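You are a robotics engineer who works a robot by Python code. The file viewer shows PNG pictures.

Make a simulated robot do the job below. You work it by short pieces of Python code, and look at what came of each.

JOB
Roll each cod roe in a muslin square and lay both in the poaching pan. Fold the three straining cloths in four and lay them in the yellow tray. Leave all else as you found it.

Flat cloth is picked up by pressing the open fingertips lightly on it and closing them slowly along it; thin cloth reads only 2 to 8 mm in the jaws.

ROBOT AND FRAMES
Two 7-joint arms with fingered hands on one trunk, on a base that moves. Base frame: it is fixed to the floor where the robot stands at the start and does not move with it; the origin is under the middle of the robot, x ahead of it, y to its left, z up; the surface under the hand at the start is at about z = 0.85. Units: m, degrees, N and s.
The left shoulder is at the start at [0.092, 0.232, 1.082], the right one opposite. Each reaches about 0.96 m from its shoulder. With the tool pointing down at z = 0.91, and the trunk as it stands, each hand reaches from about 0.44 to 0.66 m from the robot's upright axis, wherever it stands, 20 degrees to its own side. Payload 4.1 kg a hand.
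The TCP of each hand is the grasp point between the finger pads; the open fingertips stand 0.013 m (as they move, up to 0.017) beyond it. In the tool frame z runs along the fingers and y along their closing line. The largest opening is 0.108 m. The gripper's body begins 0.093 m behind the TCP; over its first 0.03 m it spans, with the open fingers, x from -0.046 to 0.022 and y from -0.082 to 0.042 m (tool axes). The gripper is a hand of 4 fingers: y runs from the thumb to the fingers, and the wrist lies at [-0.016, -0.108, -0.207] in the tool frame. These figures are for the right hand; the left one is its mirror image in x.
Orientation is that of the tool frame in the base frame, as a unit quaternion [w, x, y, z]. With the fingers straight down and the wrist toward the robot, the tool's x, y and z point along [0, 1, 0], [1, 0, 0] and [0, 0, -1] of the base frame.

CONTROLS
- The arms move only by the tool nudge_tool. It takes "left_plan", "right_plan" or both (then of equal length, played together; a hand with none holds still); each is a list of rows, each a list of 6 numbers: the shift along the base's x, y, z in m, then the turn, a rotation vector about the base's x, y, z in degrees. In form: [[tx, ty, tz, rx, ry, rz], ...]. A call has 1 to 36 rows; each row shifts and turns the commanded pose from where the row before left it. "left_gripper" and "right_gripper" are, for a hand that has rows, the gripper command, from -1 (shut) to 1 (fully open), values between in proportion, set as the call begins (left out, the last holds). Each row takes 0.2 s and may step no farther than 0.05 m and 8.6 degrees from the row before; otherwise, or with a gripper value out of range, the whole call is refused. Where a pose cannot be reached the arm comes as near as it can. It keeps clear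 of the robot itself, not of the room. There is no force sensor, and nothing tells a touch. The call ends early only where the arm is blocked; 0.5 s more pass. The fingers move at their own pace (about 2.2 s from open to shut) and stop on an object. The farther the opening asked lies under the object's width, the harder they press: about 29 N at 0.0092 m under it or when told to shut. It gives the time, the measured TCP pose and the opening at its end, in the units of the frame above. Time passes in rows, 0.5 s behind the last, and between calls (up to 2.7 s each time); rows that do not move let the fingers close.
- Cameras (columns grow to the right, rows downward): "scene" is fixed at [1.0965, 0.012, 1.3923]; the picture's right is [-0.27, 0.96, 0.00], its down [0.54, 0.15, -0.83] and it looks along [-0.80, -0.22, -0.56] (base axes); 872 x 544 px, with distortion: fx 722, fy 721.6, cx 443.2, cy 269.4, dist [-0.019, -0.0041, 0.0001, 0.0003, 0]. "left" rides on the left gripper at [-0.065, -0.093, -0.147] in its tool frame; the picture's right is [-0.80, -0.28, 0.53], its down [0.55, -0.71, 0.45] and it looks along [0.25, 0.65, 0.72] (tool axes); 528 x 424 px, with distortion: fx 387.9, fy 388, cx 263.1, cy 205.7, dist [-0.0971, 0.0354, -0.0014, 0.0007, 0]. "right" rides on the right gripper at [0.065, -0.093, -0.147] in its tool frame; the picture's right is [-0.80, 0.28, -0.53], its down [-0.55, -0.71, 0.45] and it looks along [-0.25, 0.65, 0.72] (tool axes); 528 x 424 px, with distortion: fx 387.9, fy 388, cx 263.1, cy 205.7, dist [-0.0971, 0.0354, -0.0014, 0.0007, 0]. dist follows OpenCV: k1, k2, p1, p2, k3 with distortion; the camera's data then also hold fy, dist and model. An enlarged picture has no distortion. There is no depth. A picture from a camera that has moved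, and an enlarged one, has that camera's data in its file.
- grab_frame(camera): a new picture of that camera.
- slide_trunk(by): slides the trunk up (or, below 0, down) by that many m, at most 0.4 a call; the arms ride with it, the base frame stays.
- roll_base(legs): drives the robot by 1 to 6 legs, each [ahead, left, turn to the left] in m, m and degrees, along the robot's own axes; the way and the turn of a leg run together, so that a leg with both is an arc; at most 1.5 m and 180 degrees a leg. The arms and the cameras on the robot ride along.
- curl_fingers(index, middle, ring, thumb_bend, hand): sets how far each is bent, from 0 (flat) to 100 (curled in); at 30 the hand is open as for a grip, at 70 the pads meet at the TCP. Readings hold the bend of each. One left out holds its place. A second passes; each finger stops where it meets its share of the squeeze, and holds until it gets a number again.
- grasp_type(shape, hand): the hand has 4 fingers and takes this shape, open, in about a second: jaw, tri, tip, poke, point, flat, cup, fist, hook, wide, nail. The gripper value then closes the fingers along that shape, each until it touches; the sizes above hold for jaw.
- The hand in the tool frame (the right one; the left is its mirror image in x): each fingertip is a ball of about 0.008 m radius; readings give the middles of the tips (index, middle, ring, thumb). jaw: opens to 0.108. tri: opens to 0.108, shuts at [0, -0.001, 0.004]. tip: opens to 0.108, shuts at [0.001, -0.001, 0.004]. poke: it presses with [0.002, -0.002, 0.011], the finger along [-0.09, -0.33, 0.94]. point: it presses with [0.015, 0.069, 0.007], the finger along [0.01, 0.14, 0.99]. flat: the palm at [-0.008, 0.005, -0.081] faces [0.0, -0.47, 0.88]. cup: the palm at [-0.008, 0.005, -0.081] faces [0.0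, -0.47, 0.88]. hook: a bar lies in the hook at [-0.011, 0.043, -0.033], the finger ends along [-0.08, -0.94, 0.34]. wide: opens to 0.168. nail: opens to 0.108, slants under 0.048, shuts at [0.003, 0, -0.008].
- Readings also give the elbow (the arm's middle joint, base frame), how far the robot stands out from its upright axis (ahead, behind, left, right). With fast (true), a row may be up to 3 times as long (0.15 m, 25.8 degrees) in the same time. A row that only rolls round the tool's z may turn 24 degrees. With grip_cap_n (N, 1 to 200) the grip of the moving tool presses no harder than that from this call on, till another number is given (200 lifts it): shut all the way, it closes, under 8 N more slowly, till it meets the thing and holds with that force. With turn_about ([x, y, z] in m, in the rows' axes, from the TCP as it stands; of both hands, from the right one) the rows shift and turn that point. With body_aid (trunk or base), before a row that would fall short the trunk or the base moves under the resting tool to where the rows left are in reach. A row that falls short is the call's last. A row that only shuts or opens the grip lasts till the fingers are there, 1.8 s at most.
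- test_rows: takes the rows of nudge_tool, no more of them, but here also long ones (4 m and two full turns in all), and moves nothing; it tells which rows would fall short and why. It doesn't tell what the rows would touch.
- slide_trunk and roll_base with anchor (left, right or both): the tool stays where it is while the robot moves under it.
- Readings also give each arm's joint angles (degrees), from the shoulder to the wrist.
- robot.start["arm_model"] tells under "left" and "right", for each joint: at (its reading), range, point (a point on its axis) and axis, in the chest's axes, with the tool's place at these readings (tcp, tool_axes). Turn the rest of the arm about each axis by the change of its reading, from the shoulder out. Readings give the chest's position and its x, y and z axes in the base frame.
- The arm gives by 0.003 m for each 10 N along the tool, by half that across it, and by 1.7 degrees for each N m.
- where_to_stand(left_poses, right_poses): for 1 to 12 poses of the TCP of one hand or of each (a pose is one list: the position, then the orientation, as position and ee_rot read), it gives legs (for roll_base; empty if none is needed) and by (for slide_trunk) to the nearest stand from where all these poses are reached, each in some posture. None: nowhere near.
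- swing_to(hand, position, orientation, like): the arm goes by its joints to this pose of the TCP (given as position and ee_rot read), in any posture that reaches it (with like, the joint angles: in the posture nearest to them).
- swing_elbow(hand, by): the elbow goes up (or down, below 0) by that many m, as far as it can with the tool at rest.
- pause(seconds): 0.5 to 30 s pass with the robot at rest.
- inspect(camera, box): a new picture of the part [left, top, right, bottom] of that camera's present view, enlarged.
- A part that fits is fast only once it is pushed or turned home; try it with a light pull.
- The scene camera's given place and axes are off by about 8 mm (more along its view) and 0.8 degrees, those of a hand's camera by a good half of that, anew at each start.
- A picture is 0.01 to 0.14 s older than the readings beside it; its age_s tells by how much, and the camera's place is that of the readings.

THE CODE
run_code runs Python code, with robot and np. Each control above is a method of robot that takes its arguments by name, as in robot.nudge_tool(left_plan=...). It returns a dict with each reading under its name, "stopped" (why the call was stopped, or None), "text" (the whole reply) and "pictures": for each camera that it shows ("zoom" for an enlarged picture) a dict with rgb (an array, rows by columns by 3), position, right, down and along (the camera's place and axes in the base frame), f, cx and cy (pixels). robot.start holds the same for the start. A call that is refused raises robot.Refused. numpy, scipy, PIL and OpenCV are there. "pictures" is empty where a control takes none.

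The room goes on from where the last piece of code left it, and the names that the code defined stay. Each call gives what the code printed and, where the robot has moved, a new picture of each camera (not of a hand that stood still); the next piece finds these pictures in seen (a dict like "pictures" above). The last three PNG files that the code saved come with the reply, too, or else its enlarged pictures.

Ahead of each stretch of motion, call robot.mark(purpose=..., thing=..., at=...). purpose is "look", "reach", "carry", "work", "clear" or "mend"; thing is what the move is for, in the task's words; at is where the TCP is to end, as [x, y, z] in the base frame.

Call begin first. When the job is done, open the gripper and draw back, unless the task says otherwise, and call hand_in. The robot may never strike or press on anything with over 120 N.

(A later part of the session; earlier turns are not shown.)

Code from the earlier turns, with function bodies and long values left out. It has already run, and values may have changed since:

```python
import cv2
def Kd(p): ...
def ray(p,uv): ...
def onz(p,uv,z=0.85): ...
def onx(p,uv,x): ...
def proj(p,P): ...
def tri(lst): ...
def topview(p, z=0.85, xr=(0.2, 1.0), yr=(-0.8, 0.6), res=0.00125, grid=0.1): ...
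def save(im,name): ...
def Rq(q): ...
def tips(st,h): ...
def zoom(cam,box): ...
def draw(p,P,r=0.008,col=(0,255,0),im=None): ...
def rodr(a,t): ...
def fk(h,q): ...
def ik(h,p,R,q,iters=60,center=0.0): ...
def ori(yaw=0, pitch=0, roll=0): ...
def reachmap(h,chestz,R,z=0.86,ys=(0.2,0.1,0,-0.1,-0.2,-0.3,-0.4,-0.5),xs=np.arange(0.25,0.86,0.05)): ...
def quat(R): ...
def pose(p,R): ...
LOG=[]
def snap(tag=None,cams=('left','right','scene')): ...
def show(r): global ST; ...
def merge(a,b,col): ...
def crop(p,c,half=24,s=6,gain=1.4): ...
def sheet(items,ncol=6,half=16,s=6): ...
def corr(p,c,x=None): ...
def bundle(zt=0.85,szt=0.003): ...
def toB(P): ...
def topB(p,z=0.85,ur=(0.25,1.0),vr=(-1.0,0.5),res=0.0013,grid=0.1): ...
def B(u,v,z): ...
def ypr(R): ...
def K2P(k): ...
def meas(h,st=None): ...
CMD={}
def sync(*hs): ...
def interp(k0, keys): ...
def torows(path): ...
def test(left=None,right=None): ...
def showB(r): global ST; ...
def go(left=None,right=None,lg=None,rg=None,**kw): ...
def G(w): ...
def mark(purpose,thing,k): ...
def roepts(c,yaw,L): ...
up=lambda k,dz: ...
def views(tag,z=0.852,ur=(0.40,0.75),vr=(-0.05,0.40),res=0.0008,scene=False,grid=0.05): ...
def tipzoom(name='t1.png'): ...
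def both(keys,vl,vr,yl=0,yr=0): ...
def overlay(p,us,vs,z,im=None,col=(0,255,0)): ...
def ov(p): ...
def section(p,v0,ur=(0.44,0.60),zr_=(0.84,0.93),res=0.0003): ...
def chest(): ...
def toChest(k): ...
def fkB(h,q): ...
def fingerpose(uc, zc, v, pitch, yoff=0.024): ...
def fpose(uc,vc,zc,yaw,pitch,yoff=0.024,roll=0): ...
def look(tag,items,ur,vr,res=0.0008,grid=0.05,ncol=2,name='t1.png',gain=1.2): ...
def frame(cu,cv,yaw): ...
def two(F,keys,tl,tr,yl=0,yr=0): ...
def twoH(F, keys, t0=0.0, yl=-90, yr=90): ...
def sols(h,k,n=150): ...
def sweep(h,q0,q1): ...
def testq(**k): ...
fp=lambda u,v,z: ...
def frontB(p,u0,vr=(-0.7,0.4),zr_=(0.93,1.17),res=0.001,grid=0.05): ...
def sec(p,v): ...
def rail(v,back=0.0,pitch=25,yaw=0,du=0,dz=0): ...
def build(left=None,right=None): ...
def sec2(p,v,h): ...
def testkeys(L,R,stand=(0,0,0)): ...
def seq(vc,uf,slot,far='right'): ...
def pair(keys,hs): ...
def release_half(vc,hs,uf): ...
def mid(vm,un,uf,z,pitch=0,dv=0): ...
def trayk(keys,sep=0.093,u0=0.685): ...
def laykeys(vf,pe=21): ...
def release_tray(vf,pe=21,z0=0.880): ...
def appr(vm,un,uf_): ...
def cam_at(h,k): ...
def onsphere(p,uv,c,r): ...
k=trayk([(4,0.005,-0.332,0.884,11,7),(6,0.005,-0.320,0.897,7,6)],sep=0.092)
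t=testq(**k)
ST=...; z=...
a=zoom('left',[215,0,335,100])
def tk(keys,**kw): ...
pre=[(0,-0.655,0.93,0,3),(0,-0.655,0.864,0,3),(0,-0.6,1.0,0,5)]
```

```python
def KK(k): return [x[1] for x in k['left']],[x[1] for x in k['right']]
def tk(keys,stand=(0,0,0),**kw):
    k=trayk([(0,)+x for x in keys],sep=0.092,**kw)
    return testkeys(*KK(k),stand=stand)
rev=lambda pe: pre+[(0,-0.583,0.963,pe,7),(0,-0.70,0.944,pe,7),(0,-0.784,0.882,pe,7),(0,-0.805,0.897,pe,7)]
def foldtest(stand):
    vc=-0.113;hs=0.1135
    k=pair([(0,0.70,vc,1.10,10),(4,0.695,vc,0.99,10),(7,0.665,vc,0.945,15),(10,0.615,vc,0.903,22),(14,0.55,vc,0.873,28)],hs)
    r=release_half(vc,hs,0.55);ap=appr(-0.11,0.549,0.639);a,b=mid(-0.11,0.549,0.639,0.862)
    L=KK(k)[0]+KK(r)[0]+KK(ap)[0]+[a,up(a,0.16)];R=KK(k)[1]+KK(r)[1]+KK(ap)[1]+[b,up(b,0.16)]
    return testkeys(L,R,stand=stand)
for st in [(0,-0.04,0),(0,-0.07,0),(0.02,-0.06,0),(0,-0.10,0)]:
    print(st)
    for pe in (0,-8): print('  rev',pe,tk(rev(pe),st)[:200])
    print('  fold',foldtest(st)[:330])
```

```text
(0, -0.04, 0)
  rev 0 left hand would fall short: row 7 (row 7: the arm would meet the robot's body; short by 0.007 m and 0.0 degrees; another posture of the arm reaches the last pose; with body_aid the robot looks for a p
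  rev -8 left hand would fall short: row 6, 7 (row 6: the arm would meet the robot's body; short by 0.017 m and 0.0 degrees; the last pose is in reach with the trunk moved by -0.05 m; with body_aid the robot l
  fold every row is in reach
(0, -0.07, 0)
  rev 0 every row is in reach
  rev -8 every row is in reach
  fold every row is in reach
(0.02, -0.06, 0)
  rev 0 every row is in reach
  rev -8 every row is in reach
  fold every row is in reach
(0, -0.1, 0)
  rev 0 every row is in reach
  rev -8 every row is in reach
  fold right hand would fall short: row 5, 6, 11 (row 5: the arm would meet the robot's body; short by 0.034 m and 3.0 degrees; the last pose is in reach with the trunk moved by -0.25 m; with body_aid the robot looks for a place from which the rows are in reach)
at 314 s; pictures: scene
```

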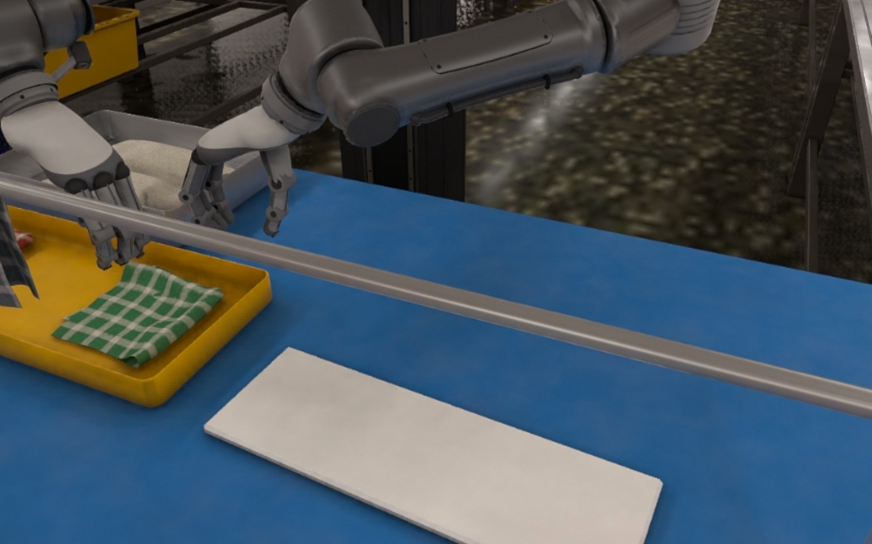

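```python
print(tk(rev(-8),(0,-0.062,0))[:200]);print(foldtest((0,-0.075,0))[:200])
mark('mend','red straining cloth',[0.772,-0.43,0.985])
r=robot.roll_base(legs=[[0,-0.066,0]]);ST=r;sync()
print(r['text']);print(CMD)
print(toB([[r['robot x, y, heading'][0],r['robot x, y, heading'][1],0]]))
```

```text
left hand would fall short: row 7 (row 7: the arm would meet the robot's body; short by 0.017 m and 0.0 degrees; another posture of the arm reaches the last pose; with body_aid the robot looks for a p
every row is in reach
time_s: 315.6
left_position: [0.4776, -0.4566, 0.9855]
left_ee_rot: [0.033, 0.998, 0.058, 0.017]
left_gripper_width: 0.0366
left_shape: jaw
left_bend: [56.0, 56.0, 56.0, 57.0]
left_fingertips: [[-0.0092, 0.0272, 0.0034], [0.0095, 0.0262, 0.0041], [0.0286, 0.0271, 0.0], [0.0023, -0.0275, 0.0031]]
left_joint angles: [47.4, 59.1, -59.6, 99.5, -84.9, 45.5, 139.6]
left_elbow: [0.3026, -0.044, 1.2237]
right_position: [0.5567, -0.5693, 0.9858]
right_ee_rot: [0.0, 0.187, 0.982, 0.002]
right_gripper_width: 0.0377
right_shape: jaw
right_bend: [56.0, 56.0, 56.0, 56.0]
right_fingertips: [[0.0091, 0.0268, 0.0049], [-0.0088, 0.027, 0.0042], [-0.027, 0.0268, 0.0], [-0.0014, -0.0285, 0.0035]]
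right_joint angles: [83.8, 37.3, -97.6, 97.0, 85.8, -27.1, 1.4]
right_elbow: [0.3312, -0.9186, 1.3384]
trunk travel left (down, up): [-0.839, 0.101]
robot x, y, heading: [-0.0812, -0.5176, -7.6]
stands out: [0.693, 0.289, 0.595, 0.421]
chest position: [-0.0758, -0.5195, 1.3308]
chest axes: [[0.9917, -0.1285, -0.0046], [0.1286, 0.9917, 0.0001], [0.0045, -0.0007, 1.0]]
{'left': array([  0.6801,  -0.3303,   0.9855, -76.1065,   3.887 ,   1.7278]), 'right': array([ 0.7729, -0.432 ,  0.9858, 75.7367,  0.2252,  0.0429])}
[[ 0.1336 -0.4618  0.    ]]
at 316 s; pictures: scene, right, left
```

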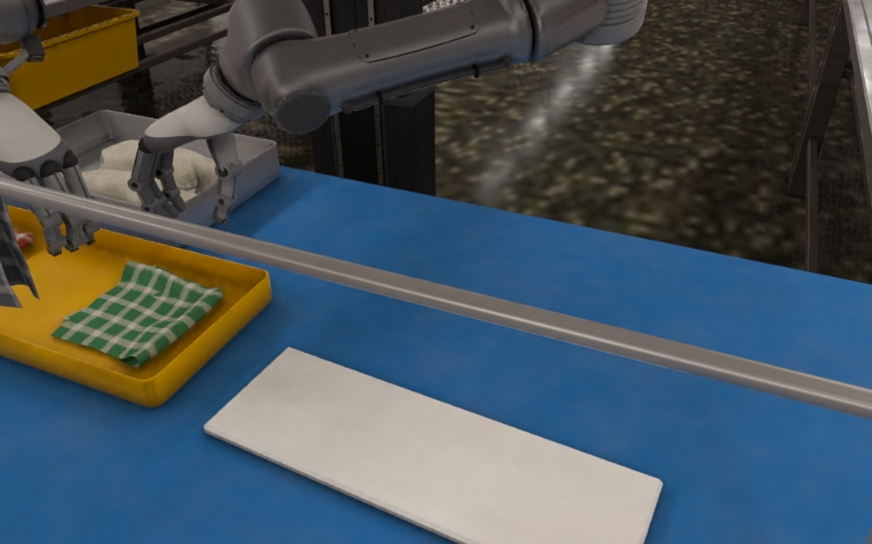

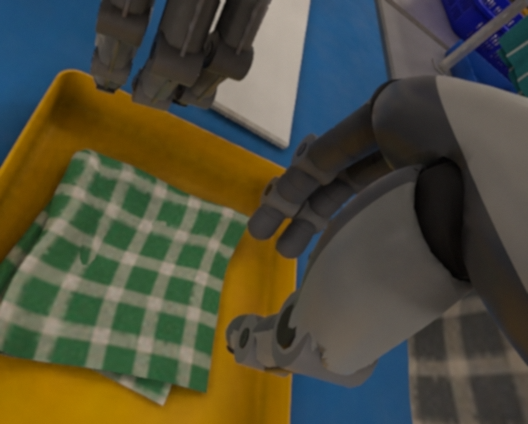

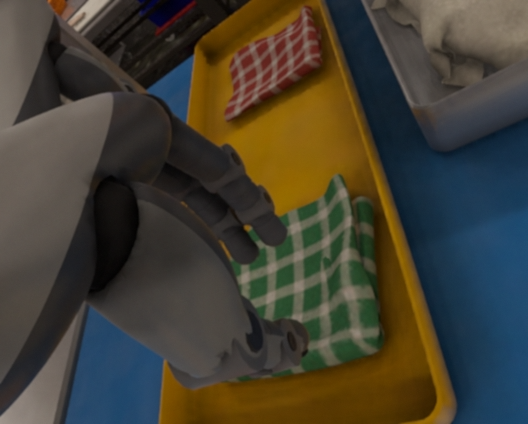

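```python
P0=snap('g_done')
zs=zoom('scene',[30,305,100,350]);zr=zoom('right',[140,350,230,420])
k=dict(left=[(8,[0.683,-0.60,0.955,-86,2,0]),(13,[0.684,-0.655,0.905,-90,0,0])],right=[(8,[0.775,-0.635,0.955,86,0,0]),(13,[0.776,-0.655,0.905,90,0,0])])
t=testq(**k);print(t)
if t.startswith('every'):
    mark('mend','red straining cloth',[0.776,-0.655,0.866])
    ST=go(**k,lg=G(0.035),rg=G(0.035))
    P=look('red_re',[('left',0.866),('right',0.866)],(0.62,0.87),(-0.87,-0.57),0.0006,name='t2.png')
    save(np.hstack([cv2.resize(zs['rgb'],None,fx=424/zs['rgb'].shape[0],fy=424/zs['rgb'].shape[0])[:424],zr['rgb']]),'t1.png');print(zs['rgb'].shape,zr['rgb'].shape)
    for h in ['left','right']: print(h, np.round(toB(tips(ST,h)),4))
```

```text
every row is in reach
t 319.4 stopped None chest z 1.3316
  left [ 0.6828 -0.6509  0.9057] [-90.   -0.    0.2] err mm [-1.2  4.1  0.7] w 0.0348 bend [57.0, 57.0, 57.0, 57.0] q [62.1, 11.6, -70.3, 62.2, -94.2, 48.4, 140.6]
  right [ 0.7757 -0.654   0.9053] [90.3 -0.   0.1] err mm [-0.3  1.   0.3] w 0.0354 bend [57.0, 57.0, 57.0, 57.0] q [65.6, 51.8, -82.6, 85.5, 116.8, -45.1, -62.2]
  >> left joints allow a turn about the tool's z of: [60.0, -20.0] | right joints allow a turn about the tool's z of: [20.0, -120.0]
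Traceback (most recent call last):
  File "code120", line 9, in <module>
    save(np.hstack([cv2.resize(zs['rgb'],None,fx=424/zs['rgb'].shape[0],fy=424/zs['rgb'].shape[0])[:424],zr['rgb']]),'t1.png');print(zs['rgb'].shape,zr['rgb'].shape)
         ~~~~~~~~~^^^^^^^^^^^^^^^^^^^^^^^^^^^^^^^^^^^^^^^^^^^^^^^^^^^^^^^^^^^^^^^^^^^^^^^^^^^^^^^^^^^^^^^^^^^^^^^^^^
ValueError: all the input array dimensions except for the concatenation axis must match exactly, but along dimension 0, the array at index 0 has size 424 and the array at index 1 has size 425
at 319 s; pictures: scene, right, left, t2.png
```

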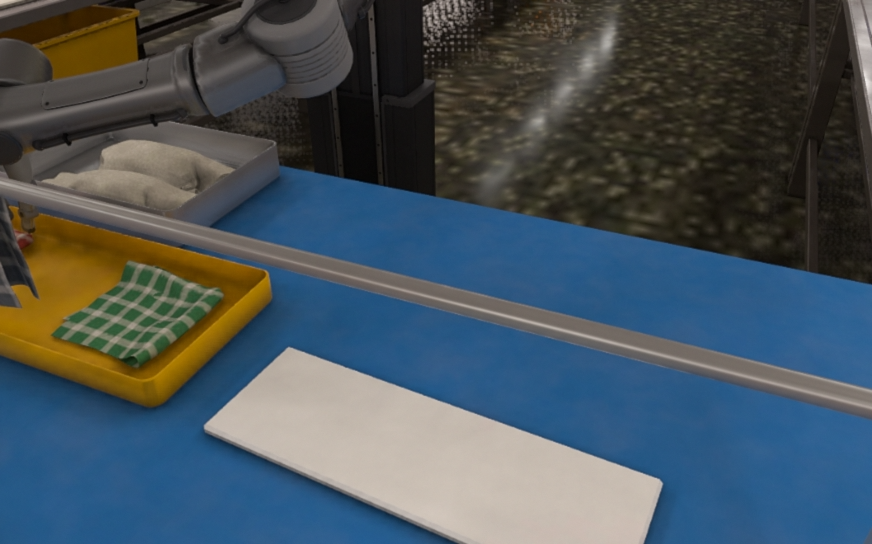

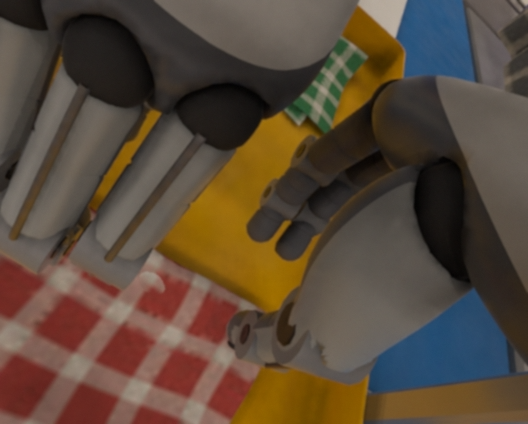

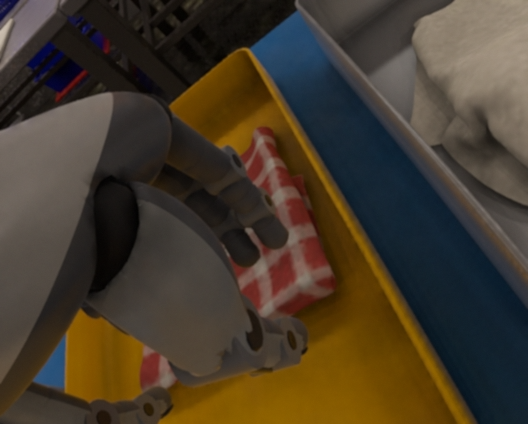

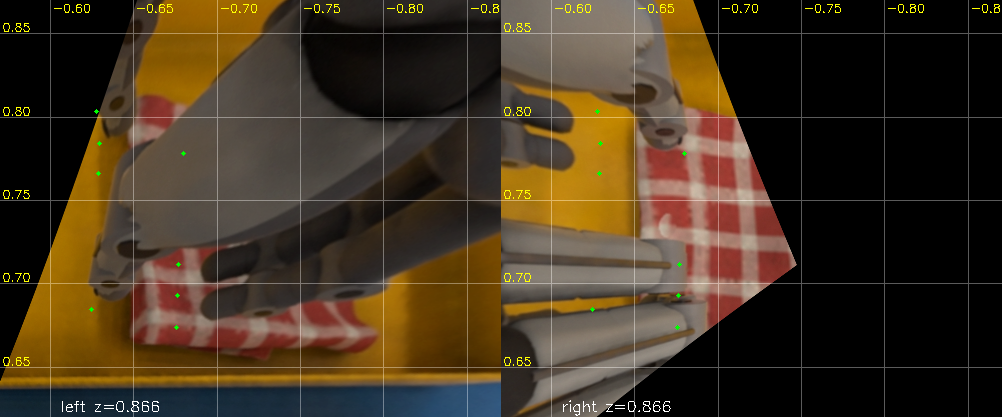

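```python
save(zs['rgb'],'t1.png');save(zr['rgb'],'t2.png')
z3=zoom('right',[270,80,350,145]);save(np.clip(z3['rgb']*1.3,0,255).astype(np.uint8),'t3.png')
print(meas('left'),meas('right'))
```

```text
[  0.6828  -0.6509   0.9057 -90.0385  -0.0147   0.2287] [ 0.7757 -0.654   0.9053 90.3046 -0.007   0.1144]
at 319 s; pictures: t1.png, t2.png, t3.png
```

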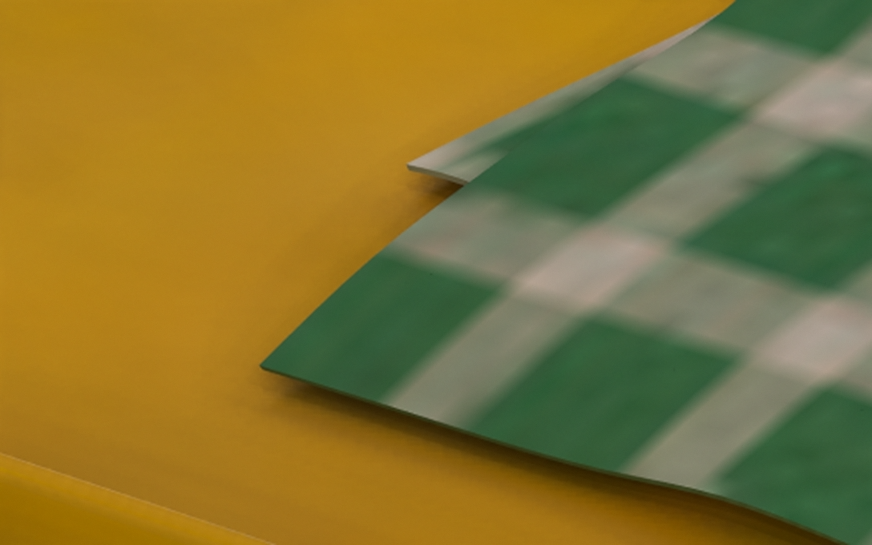

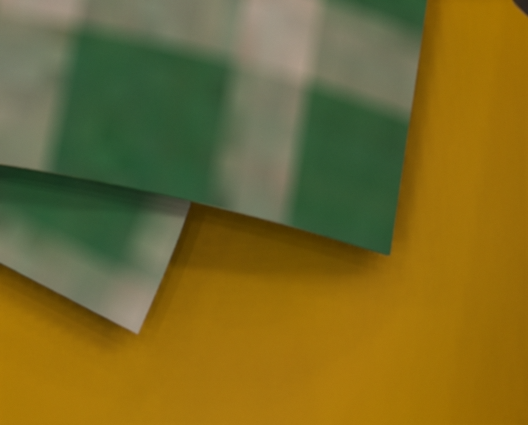

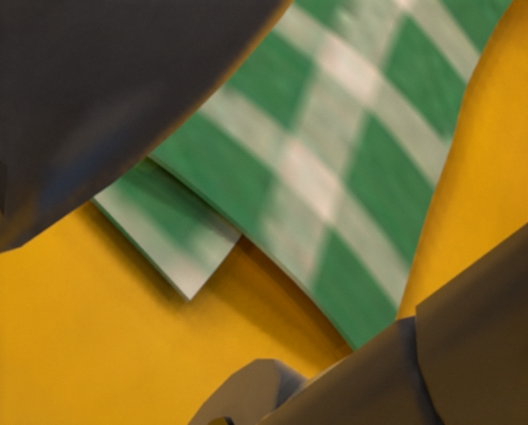

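```python
def unz(zp,full,uv): return proj(full,(np.array(zp['position'])+ray(zp,uv)[0]*0.3)[None])[0]
Pq=LOG[-1][1]
A=(corr(P0['right'],'right'),unz(zr,P0['right'],(138,334)));Bq=(corr(Pq['right'],'right'),unz(z3,Pq['right'],(189,301)));C=(corr(P0['scene'],'scene'),unz(zs,P0['scene'],(407,166)))
for l in ([A,Bq],[A,C],[Bq,C],[A,Bq,C]):
    X,e=tri(l);print(toB(X),np.round(e,4))
```

```text
[[ 0.7781 -0.4828  0.8572]] [0. 0.]
[[ 0.7772 -0.4809  0.8537]] [0.0025 0.0025]
[[ 0.7779 -0.4779  0.8544]] [0.0014 0.0014]
[[ 0.7779 -0.4804  0.8547]] [0.0024 0.0012 0.0029]
at 319 s; pictures: none, as the robot has not moved
```

```python
a,b=mid(-0.657,0.684,0.776,0.8655)
mark('mend','red straining cloth',up(b,0.035))
ST=go(left=[(4,up(a,0.007)),(6,a)],right=[(4,up(b,0.007)),(6,b)])
a2=list(a);b2=list(b);a2[1]+=0.005;b2[1]+=0.005
ST=go(left=[(8,a),(12,up(a2,0.035))],right=[(8,b),(12,up(b2,0.035))],lg=-1,rg=-1,grip_cap_n=15)
tipzoom()
```

```text
t 321.0 stopped None chest z 1.332
  left [ 0.6829 -0.6551  0.8696] [-89.7   0.2   0.2] err mm [-1.1  1.9  4.1] w 0.0348 bend [58.0, 57.0, 57.0, 57.0] q [59.2, 9.1, -70.6, 56.9, -93.6, 46.2, 135.4]
  right [ 0.7759 -0.6557  0.8683] [90.3 -0.1 -0.1] err mm [-0.1  1.3  2.8] w 0.0361 bend [57.0, 57.0, 57.0, 56.0] q [62.3, 48.7, -81.6, 80.8, 115.7, -44.9, -65.2]
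  >> left joints allow a turn about the tool's z of: [50.0, -20.0] | right joints allow a turn about the tool's z of: [20.0, -120.0]
t 324.8 stopped None chest z 1.3334
  left [ 0.6832 -0.6489  0.9019] [-89.8  -0.1   0.2] err mm [-0.8  3.1  1.4] w 0.0 bend [70.0, 70.0, 71.0, 70.0] q [61.7, 11.9, -70.6, 62.3, -94.3, 48.1, 140.3]
  right [ 0.7758 -0.6502  0.9001] [90.3  0.1  0.1] err mm [-0.2  1.8 -0.4] w 0.0 bend [70.0, 71.0, 71.0, 67.0] q [65.2, 51.2, -82.5, 85.2, 116.1, -44.8, -61.8]
  >> left joints allow a turn about the tool's z of: [60.0, -20.0] | right joints allow a turn about the tool's z of: [20.0, -120.0]
at 325 s; pictures: scene, right, left, t1.png
```

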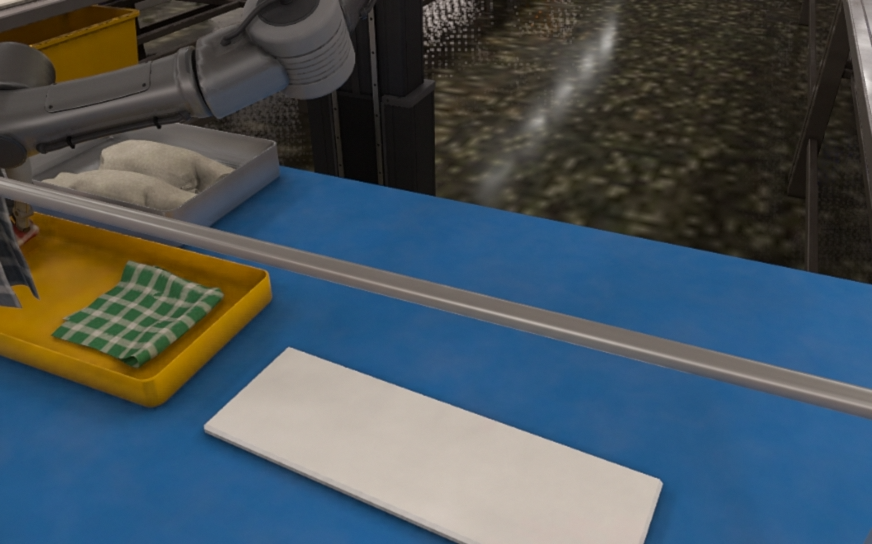

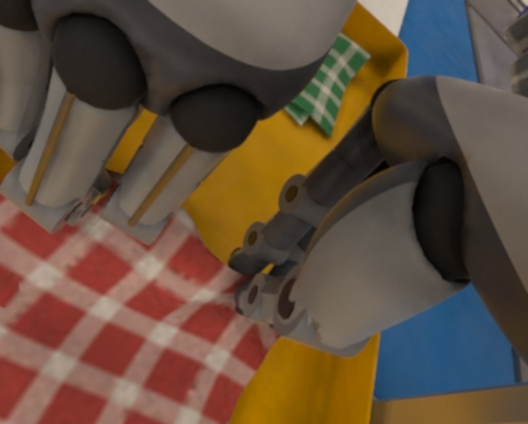

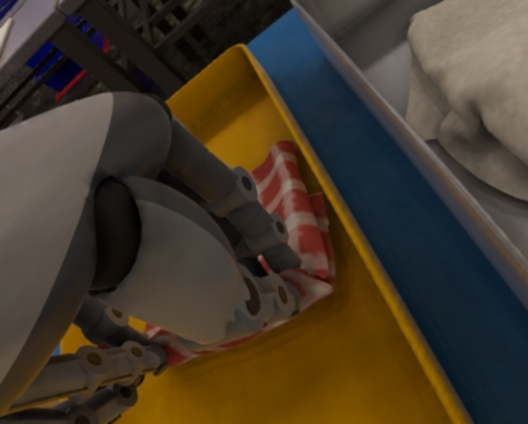

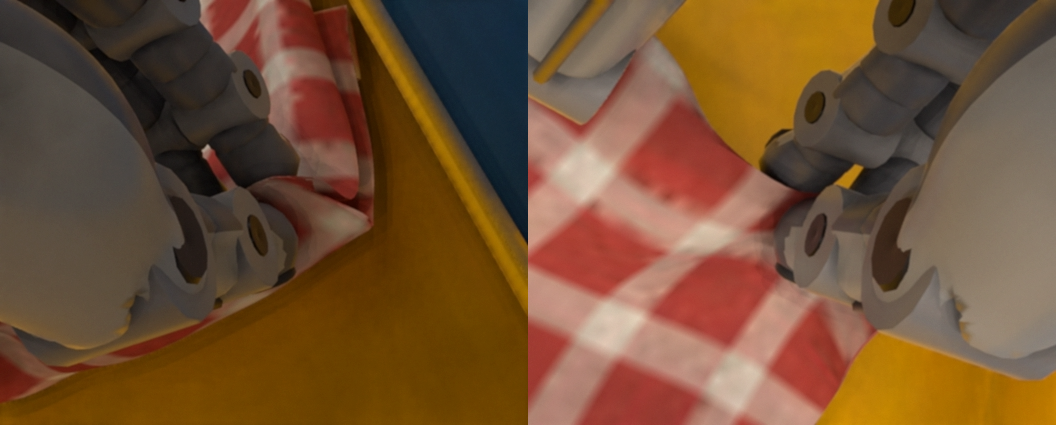

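```python
k=trayk([(5,0,-0.615,0.96,0,2),(11,0,-0.548,1.012,-2,5)],sep=0.092)
t=testq(**k);print(t)
if t.startswith('every'):
    mark('mend','red straining cloth',k['right'][-1][1])
    ST=go(**k)
    P=snap('red_hang')
    z=zoom('scene',[0,120,160,330]);save(np.clip(z['rgb']*1.4,0,255).astype(np.uint8),'t1.png')
```

```text
every row is in reach
t 327.5 stopped None chest z 1.3294
  left [ 0.6838 -0.5441  1.0129] [-90.2  -1.9   4.9] err mm [-1.2  3.9  0.9] w 0.0 bend [70.0, 70.0, 71.0, 70.0] q [67.2, 31.3, -67.7, 87.5, -95.3, 54.7, 151.2]
  right [ 0.776  -0.5447  1.0117] [90.2  1.9 -4.9] err mm [-1.   3.3 -0.3] w 0.0 bend [70.0, 71.0, 71.0, 67.0] q [78.6, 51.5, -86.8, 100.0, 107.9, -37.0, -39.9]
  >> left joints allow a turn about the tool's z of: [80.0, -10.0] | right joints allow a turn about the tool's z of: [10.0, -110.0]
at 328 s; pictures: scene, right, left, t1.png
```

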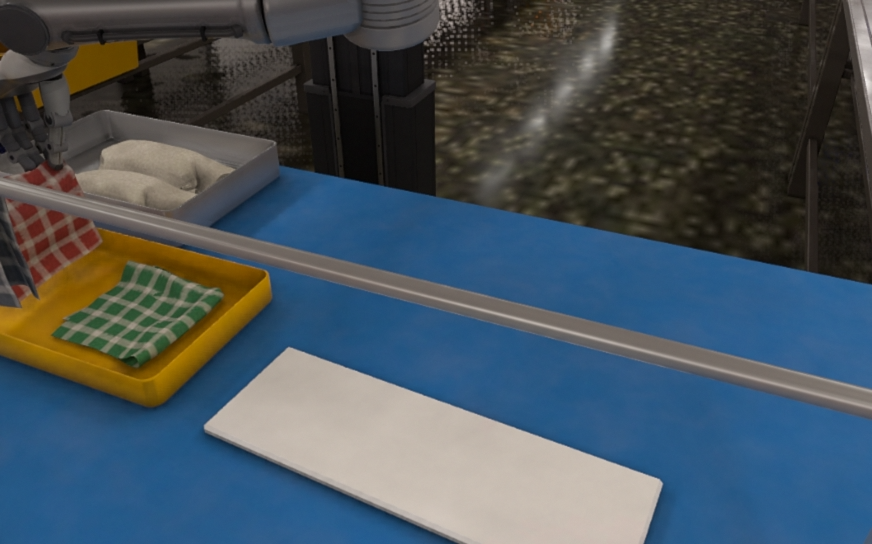

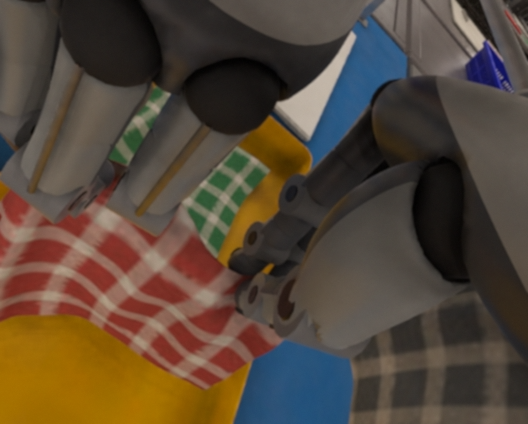

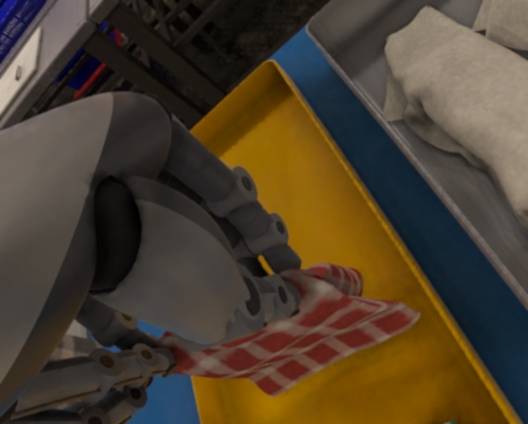

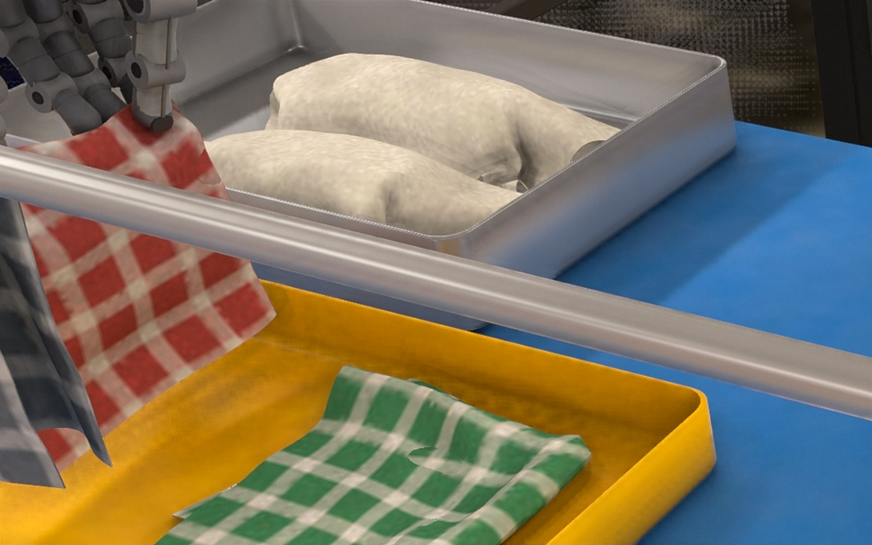

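```python
m=meas('left');mr=meas('right')
sc=corr(P['scene'],'scene');lc=corr(P['left'],'left');rc=corr(P['right'],'right')
X,e=tri([(sc,(102,243)),(lc,(419,315))]);c0=toB(X)[0]-m[:3];print('near +v',c0,e,np.linalg.norm(c0))
X,e=tri([(sc,(20,303)),(lc,(272,395))]);print('far +v',toB(X)[0]-m[:3],e)
for r_ in (0.125,0.135):
    print('near -v',[x-m[:3] for x in onsphere(lc,(361,290),B(*m[:3]),r_)][1], 'right pic edge',[x-m[:3] for x in onsphere(rc,(0,320),B(*m[:3]),r_)][1])
print('far -v',[x-m[:3] for x in onsphere(rc,(205,388),B(*mr[:3]),0.135)][1])
a_=zoom('left',[240,220,440,410]);save(np.clip(a_['rgb']*1.7,0,255).astype(np.uint8),'t1.png')
b_=zoom('right',[0,170,300,423]);save(np.clip(b_['rgb']*1.3,0,255).astype(np.uint8),'t2.png')
```

```text
near +v [-0.0303  0.0147 -0.1333] [0.0020378909608214104, 0.0020378909608212187] 0.13754312959546028
far +v [ 0.1054  0.0128 -0.1404] [0.0035548093547370764, 0.0035548093547372395]
near -v [-0.0036 -0.0203 -0.1233] right pic edge [ 0.0094 -0.0477 -0.1152]
near -v [-0.001  -0.0242 -0.1328] right pic edge [ 0.009  -0.0453 -0.1268]
far -v [ 0.1451 -0.023  -0.1234]
at 330 s; pictures: t1.png, t2.png
```

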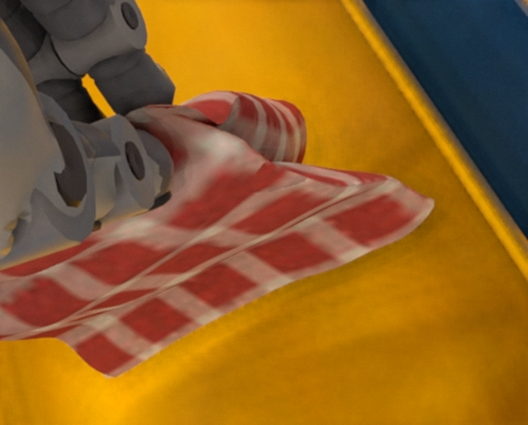

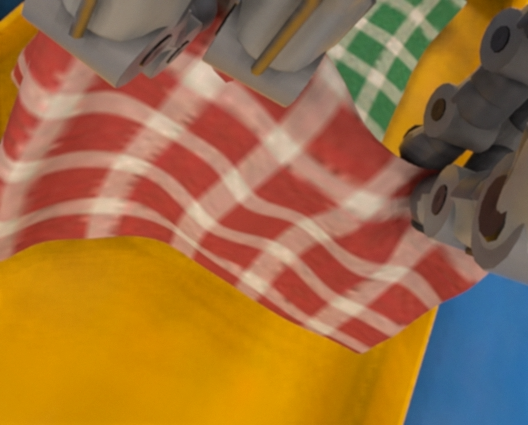

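```python
ims=[section(rc,-0.544-0.012,(0.62,0.87),(0.85,1.03),0.0005),section(rc,-0.544-0.03,(0.62,0.87),(0.85,1.03),0.0005),section(lc,-0.544+0.014,(0.62,0.87),(0.85,1.03),0.0005),section(sc,-0.544+0.014,(0.62,0.87),(0.85,1.03),0.0005)]
save(np.vstack([np.hstack(ims[:2]),np.hstack(ims[2:])]),'t1.png')
print(toB(rc['position']),toB(lc['position']))
d=ray(rc,(205,388))[0]
for s in np.arange(0.26,0.36,0.02): print(np.round(toB(np.array(rc['position'])+s*d)[0]-m[:3],4))
```

```text
[[ 0.7027 -0.642   1.1498]] [[ 0.6084 -0.4573  1.157 ]]
[ 0.1288 -0.0327 -0.0896]
[ 0.1372 -0.0277 -0.107 ]
[ 0.1457 -0.0227 -0.1244]
[ 0.1541 -0.0177 -0.1419]
[ 0.1626 -0.0127 -0.1593]
at 330 s; pictures: t1.png
```

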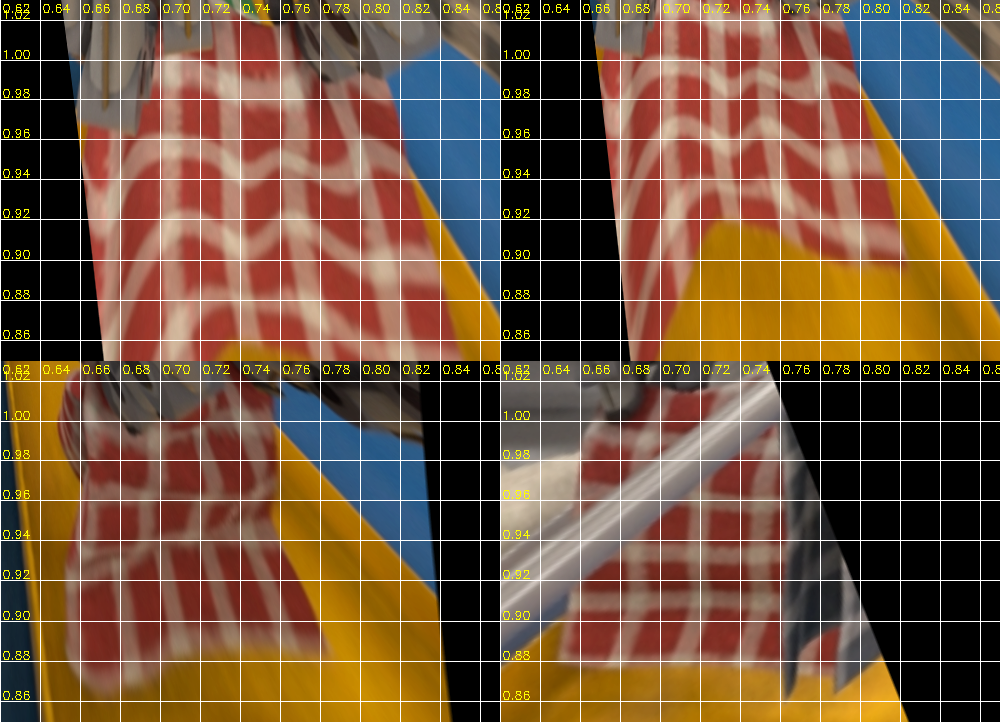

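```python
def revkeys(pe,vf): 
    A=[(3,0,-0.563,0.99,-5,6),(5,0,-0.579,0.974,-7,7),(7,0,-0.602,0.965,-8,7),(9,0,-0.632,0.963,-8,7),(12,0,-0.672,0.957,-8,7),(15,0,-0.705,0.946,-8,7)]
    Bk=[(4,0,vf+0.04,0.92,(pe-8)/2,7),(9,0,vf,0.882,pe,7)]
    Ck=[(4,0,vf-0.015,0.884,pe/2,7),(6,0,vf-0.026,0.897,0,6)]
    return A,Bk,Ck
for pe,vf in ((-8,-0.784),(-4,-0.784),(-8,-0.775),(0,-0.784)):
    A,Bk,Ck=revkeys(pe,vf)
    kk=trayk(A+[(x[0]+15,)+x[1:] for x in Bk]+[(x[0]+24,)+x[1:] for x in Ck],sep=0.092)
    print(pe,vf,testq(**kk)[:250])
```

```text
-8 -0.784 every row is in reach
-4 -0.784 every row is in reach
-8 -0.775 every row is in reach
0 -0.784 every row is in reach
at 333 s; pictures: scene
```

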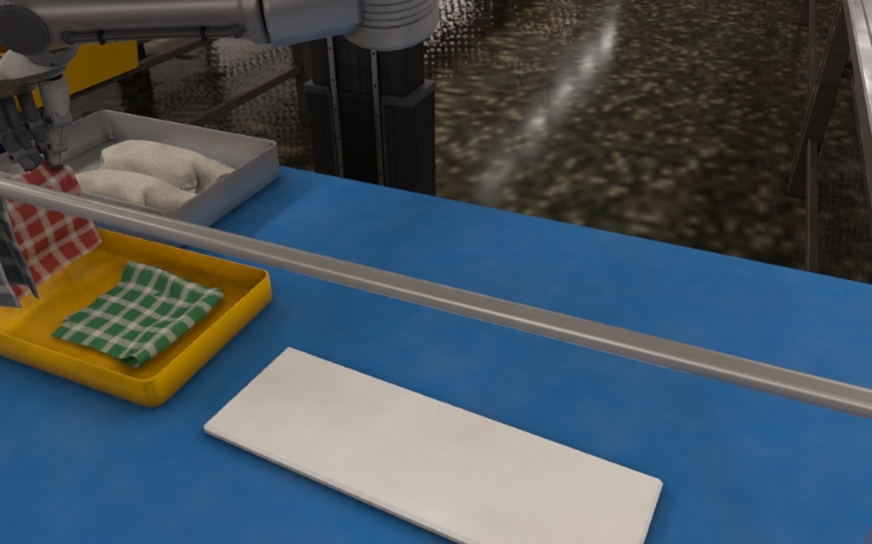

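```python
A,Bk,Ck=revkeys(-8,-0.784)
k=trayk(A,sep=0.092)
mark('mend','red straining cloth',[0.777,-0.784,0.882])
ST=go(**k)
P=look('red_vault',[('left',0.856),('right',0.856)],(0.62,0.87),(-0.85,-0.52),0.0007,name='t3.png')
a_=zoom('left',[240,200,460,420]);save(np.clip(a_['rgb']*1.7,0,255).astype(np.uint8),'t1.png')
```

```text
t 336.8 stopped None chest z 1.3319
  left [ 0.6837 -0.7025  0.946 ] [-90.  -8.   7.] err mm [-1.3  2.5  0. ] w 0.0 bend [70.0, 70.0, 71.0, 70.0] q [72.2, 4.6, -72.6, 59.6, -102.8, 53.4, 152.3]
  right [ 0.7775 -0.7034  0.9447] [89.9  8.  -6.7] err mm [ 0.5  1.6 -1.3] w 0.0 bend [70.0, 71.0, 71.0, 67.0] q [59.1, 61.4, -72.3, 90.1, 122.9, -44.8, -73.6]
  >> left joints allow a turn about the tool's z of: [50.0, -10.0] | right joints allow a turn about the tool's z of: [20.0, -110.0]
at 337 s; pictures: scene, right, left, t3.png, t1.png
```

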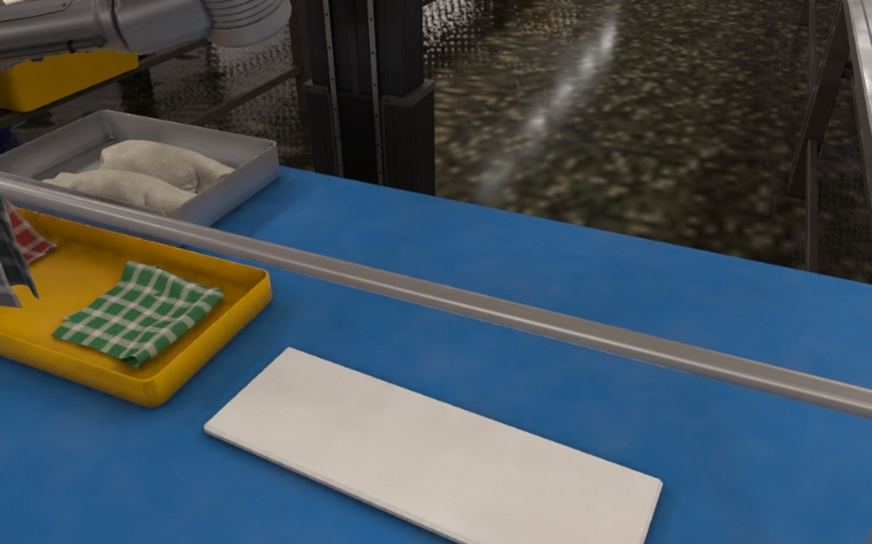

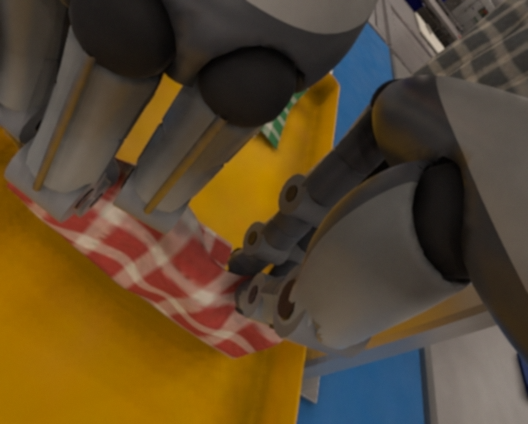

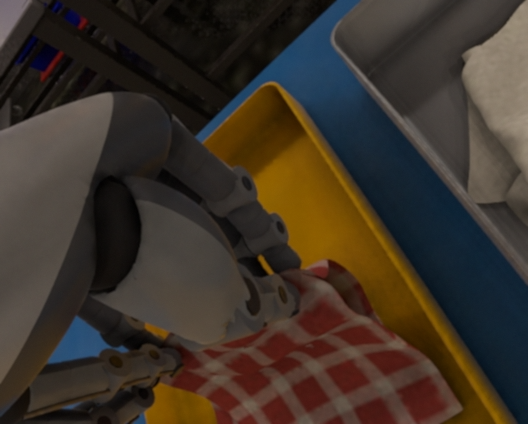

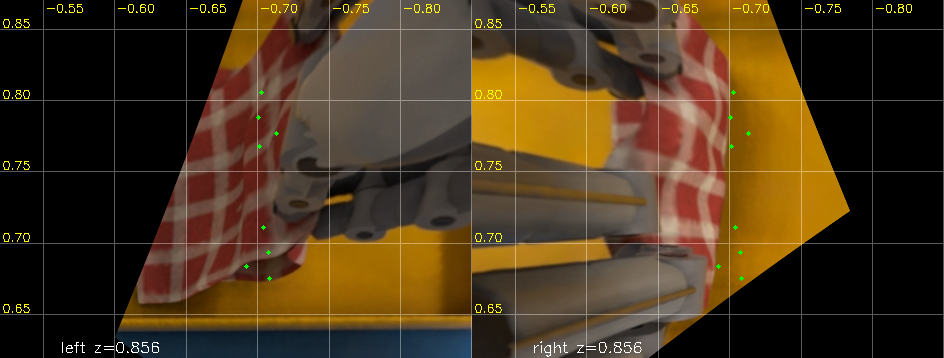

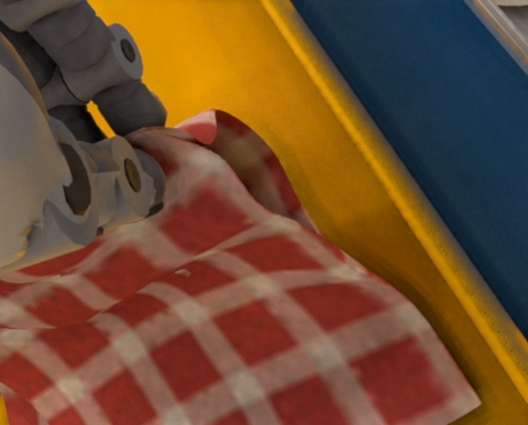

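```python
k=trayk(Bk,sep=0.092)
ST=go(**k)
P=look('red_tray2',[('left',0.858),('right',0.858)],(0.62,0.87),(-0.89,-0.58),0.0007,name='t3.png')
for h in ['left','right']: print(h, np.round(toB(tips(ST,h)),4))
```

```text
t 340.9 stopped None chest z 1.3325
  left [ 0.6842 -0.7815  0.8806] [-90.1  -7.9   6.9] err mm [-0.8  2.5 -1.4] w 0.0 bend [70.0, 70.0, 71.0, 70.0] q [73.7, -14.0, -80.7, 27.8, -87.5, 44.1, 135.6]
  right [ 0.7777 -0.7814  0.8806] [90.1  8.  -6.6] err mm [ 0.7  2.6 -1.4] w 0.0 bend [70.0, 71.0, 71.0, 67.0] q [51.8, 59.0, -67.6, 74.9, 128.3, -52.6, -90.5]
  >> left joints allow a turn about the tool's z of: [0.0, -10.0] | right joints allow a turn about the tool's z of: [40.0, -120.0]
left [[ 0.6758 -0.7876  0.8747]
 [ 0.6934 -0.787   0.8762]
 [ 0.7116 -0.7834  0.8835]
 [ 0.6836 -0.7716  0.8786]]
right [[ 0.7679 -0.7797  0.8752]
 [ 0.7877 -0.7792  0.878 ]
 [ 0.8054 -0.7808  0.8828]
 [ 0.7766 -0.7912  0.8771]]
at 341 s; pictures: scene, right, left, t3.png
```

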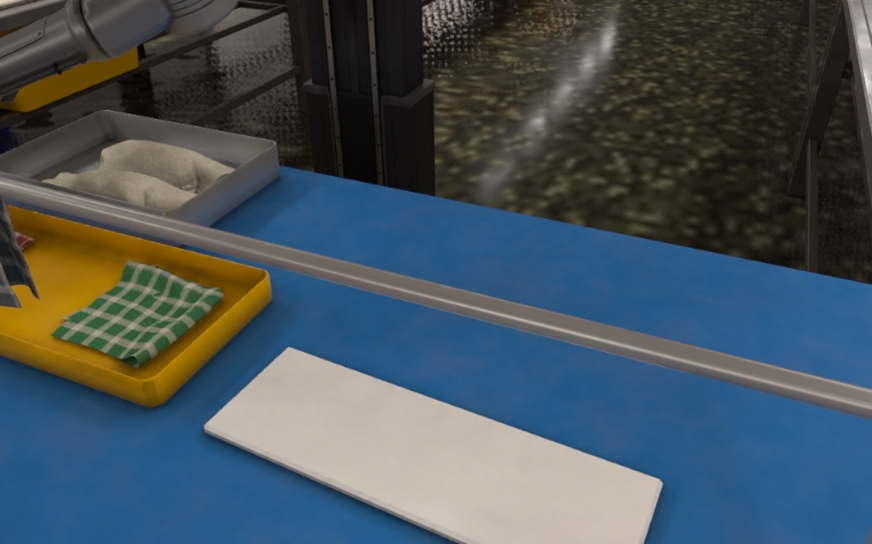

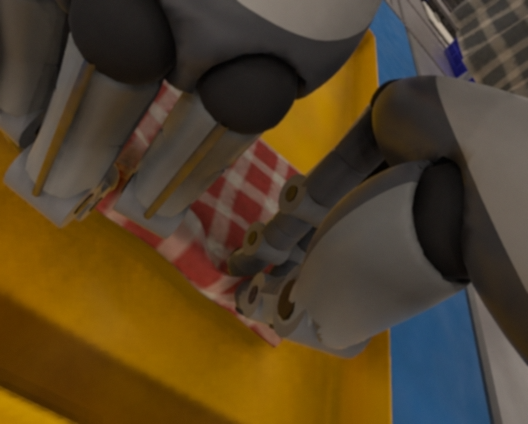

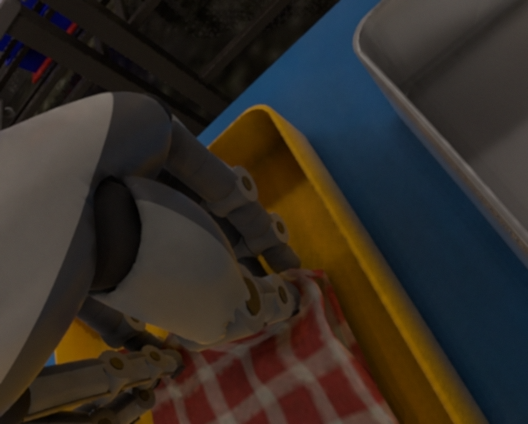

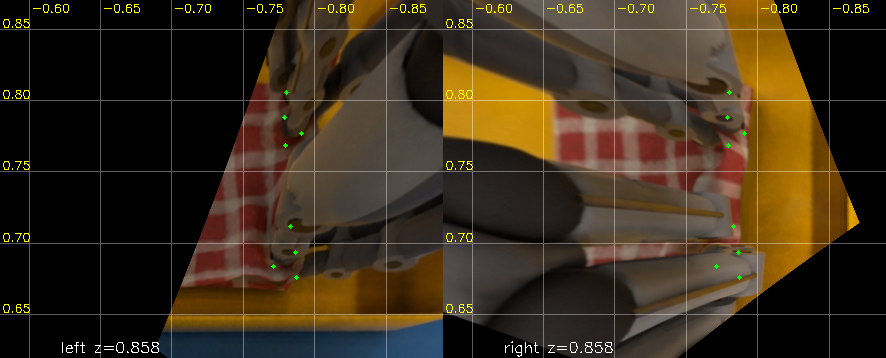

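```python
k=trayk(Ck+[(8,0,-0.803,0.925,2,5)],sep=0.092)
k['left']+=[(14,[0.675,-0.69,1.0,-76,4,2])];k['right']+=[(14,[0.762,-0.795,1.0,76,0,-2])]
t=testq(**k);print(t)
if t.startswith('every'):
    mark('clear','red straining cloth',k['right'][-1][1])
    ST=go(**k,lg=G(0.038),rg=G(0.038))
    P=look('red_rel2',[('left',0.858),('right',0.858)],(0.62,0.87),(-0.89,-0.58),0.0006,name='t3.png')
```

```text
every row is in reach
t 346.9 stopped None chest z 1.3298
  left [ 0.6764 -0.6861  0.9993] [-76.1   4.1   2.2] err mm [ 1.4  3.9 -0.7] w 0.0379 bend [56.0, 56.0, 56.0, 56.0] q [100.5, 14.0, -114.7, 77.6, -65.2, 10.3, 173.3]
  right [ 0.7612 -0.7924  0.9993] [76.1  0.3 -2.2] err mm [-0.8  2.6 -0.7] w 0.0396 bend [57.0, 56.0, 56.0, 55.0] q [64.2, 73.1, -76.4, 97.1, 118.1, -45.3, -55.3]
  >> left joints allow a turn about the tool's z of: [90.0, 0.0] | right joints allow a turn about the tool's z of: [20.0, -150.0]
at 347 s; pictures: scene, right, left, t3.png
```

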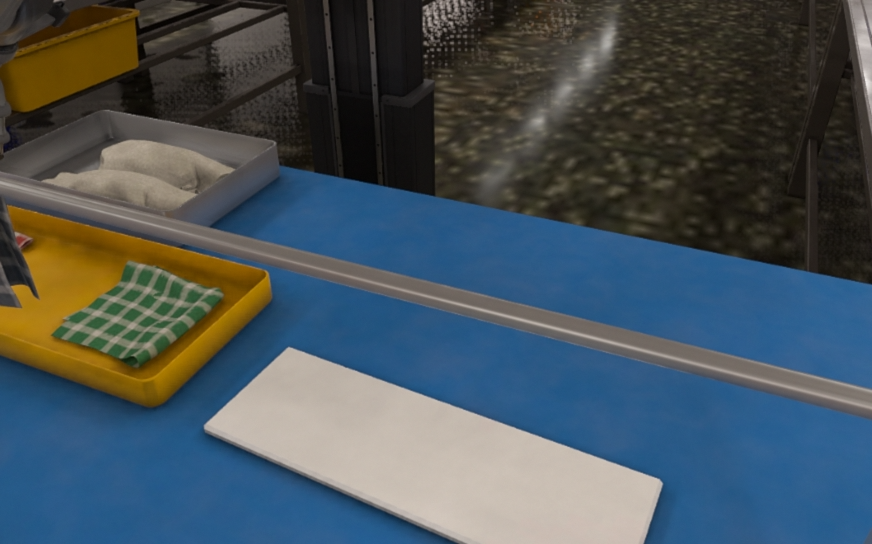

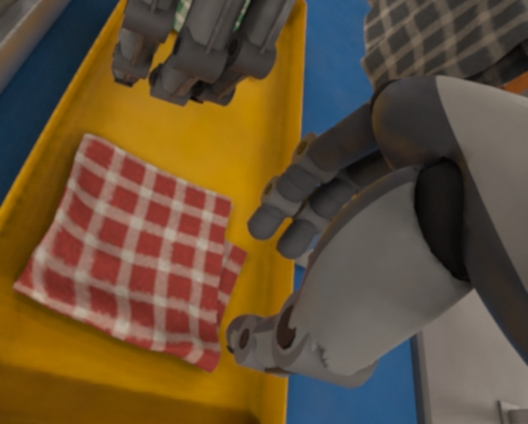

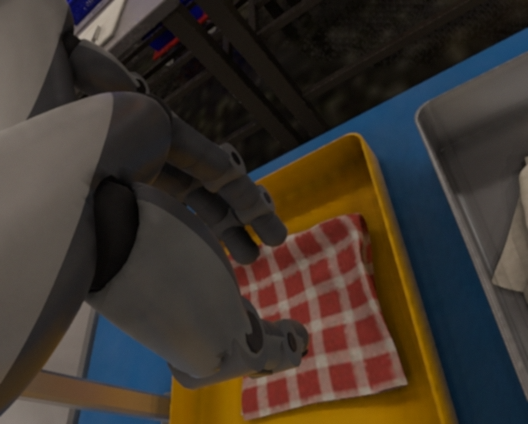

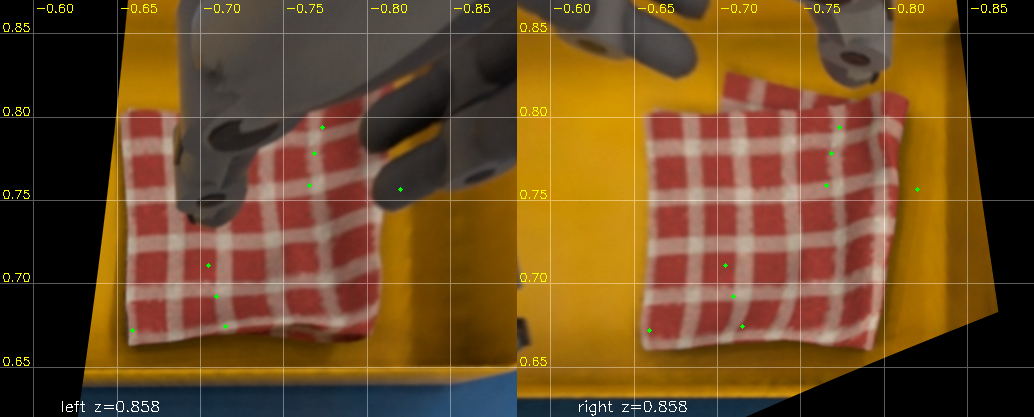

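```python
a_=zoom('right',[170,215,290,385]);save(np.clip(a_['rgb']*1.3,0,255).astype(np.uint8),'t1.png')
b_=zoom('left',[300,195,430,405]);save(np.clip(b_['rgb']*1.7,0,255).astype(np.uint8),'t2.png')
c_=zoom('right',[0,120,260,390]);save(np.clip(c_['rgb']*1.3,0,255).astype(np.uint8),'t3.png')
```

```text
at 347 s; pictures: t1.png, t2.png, t3.png
```

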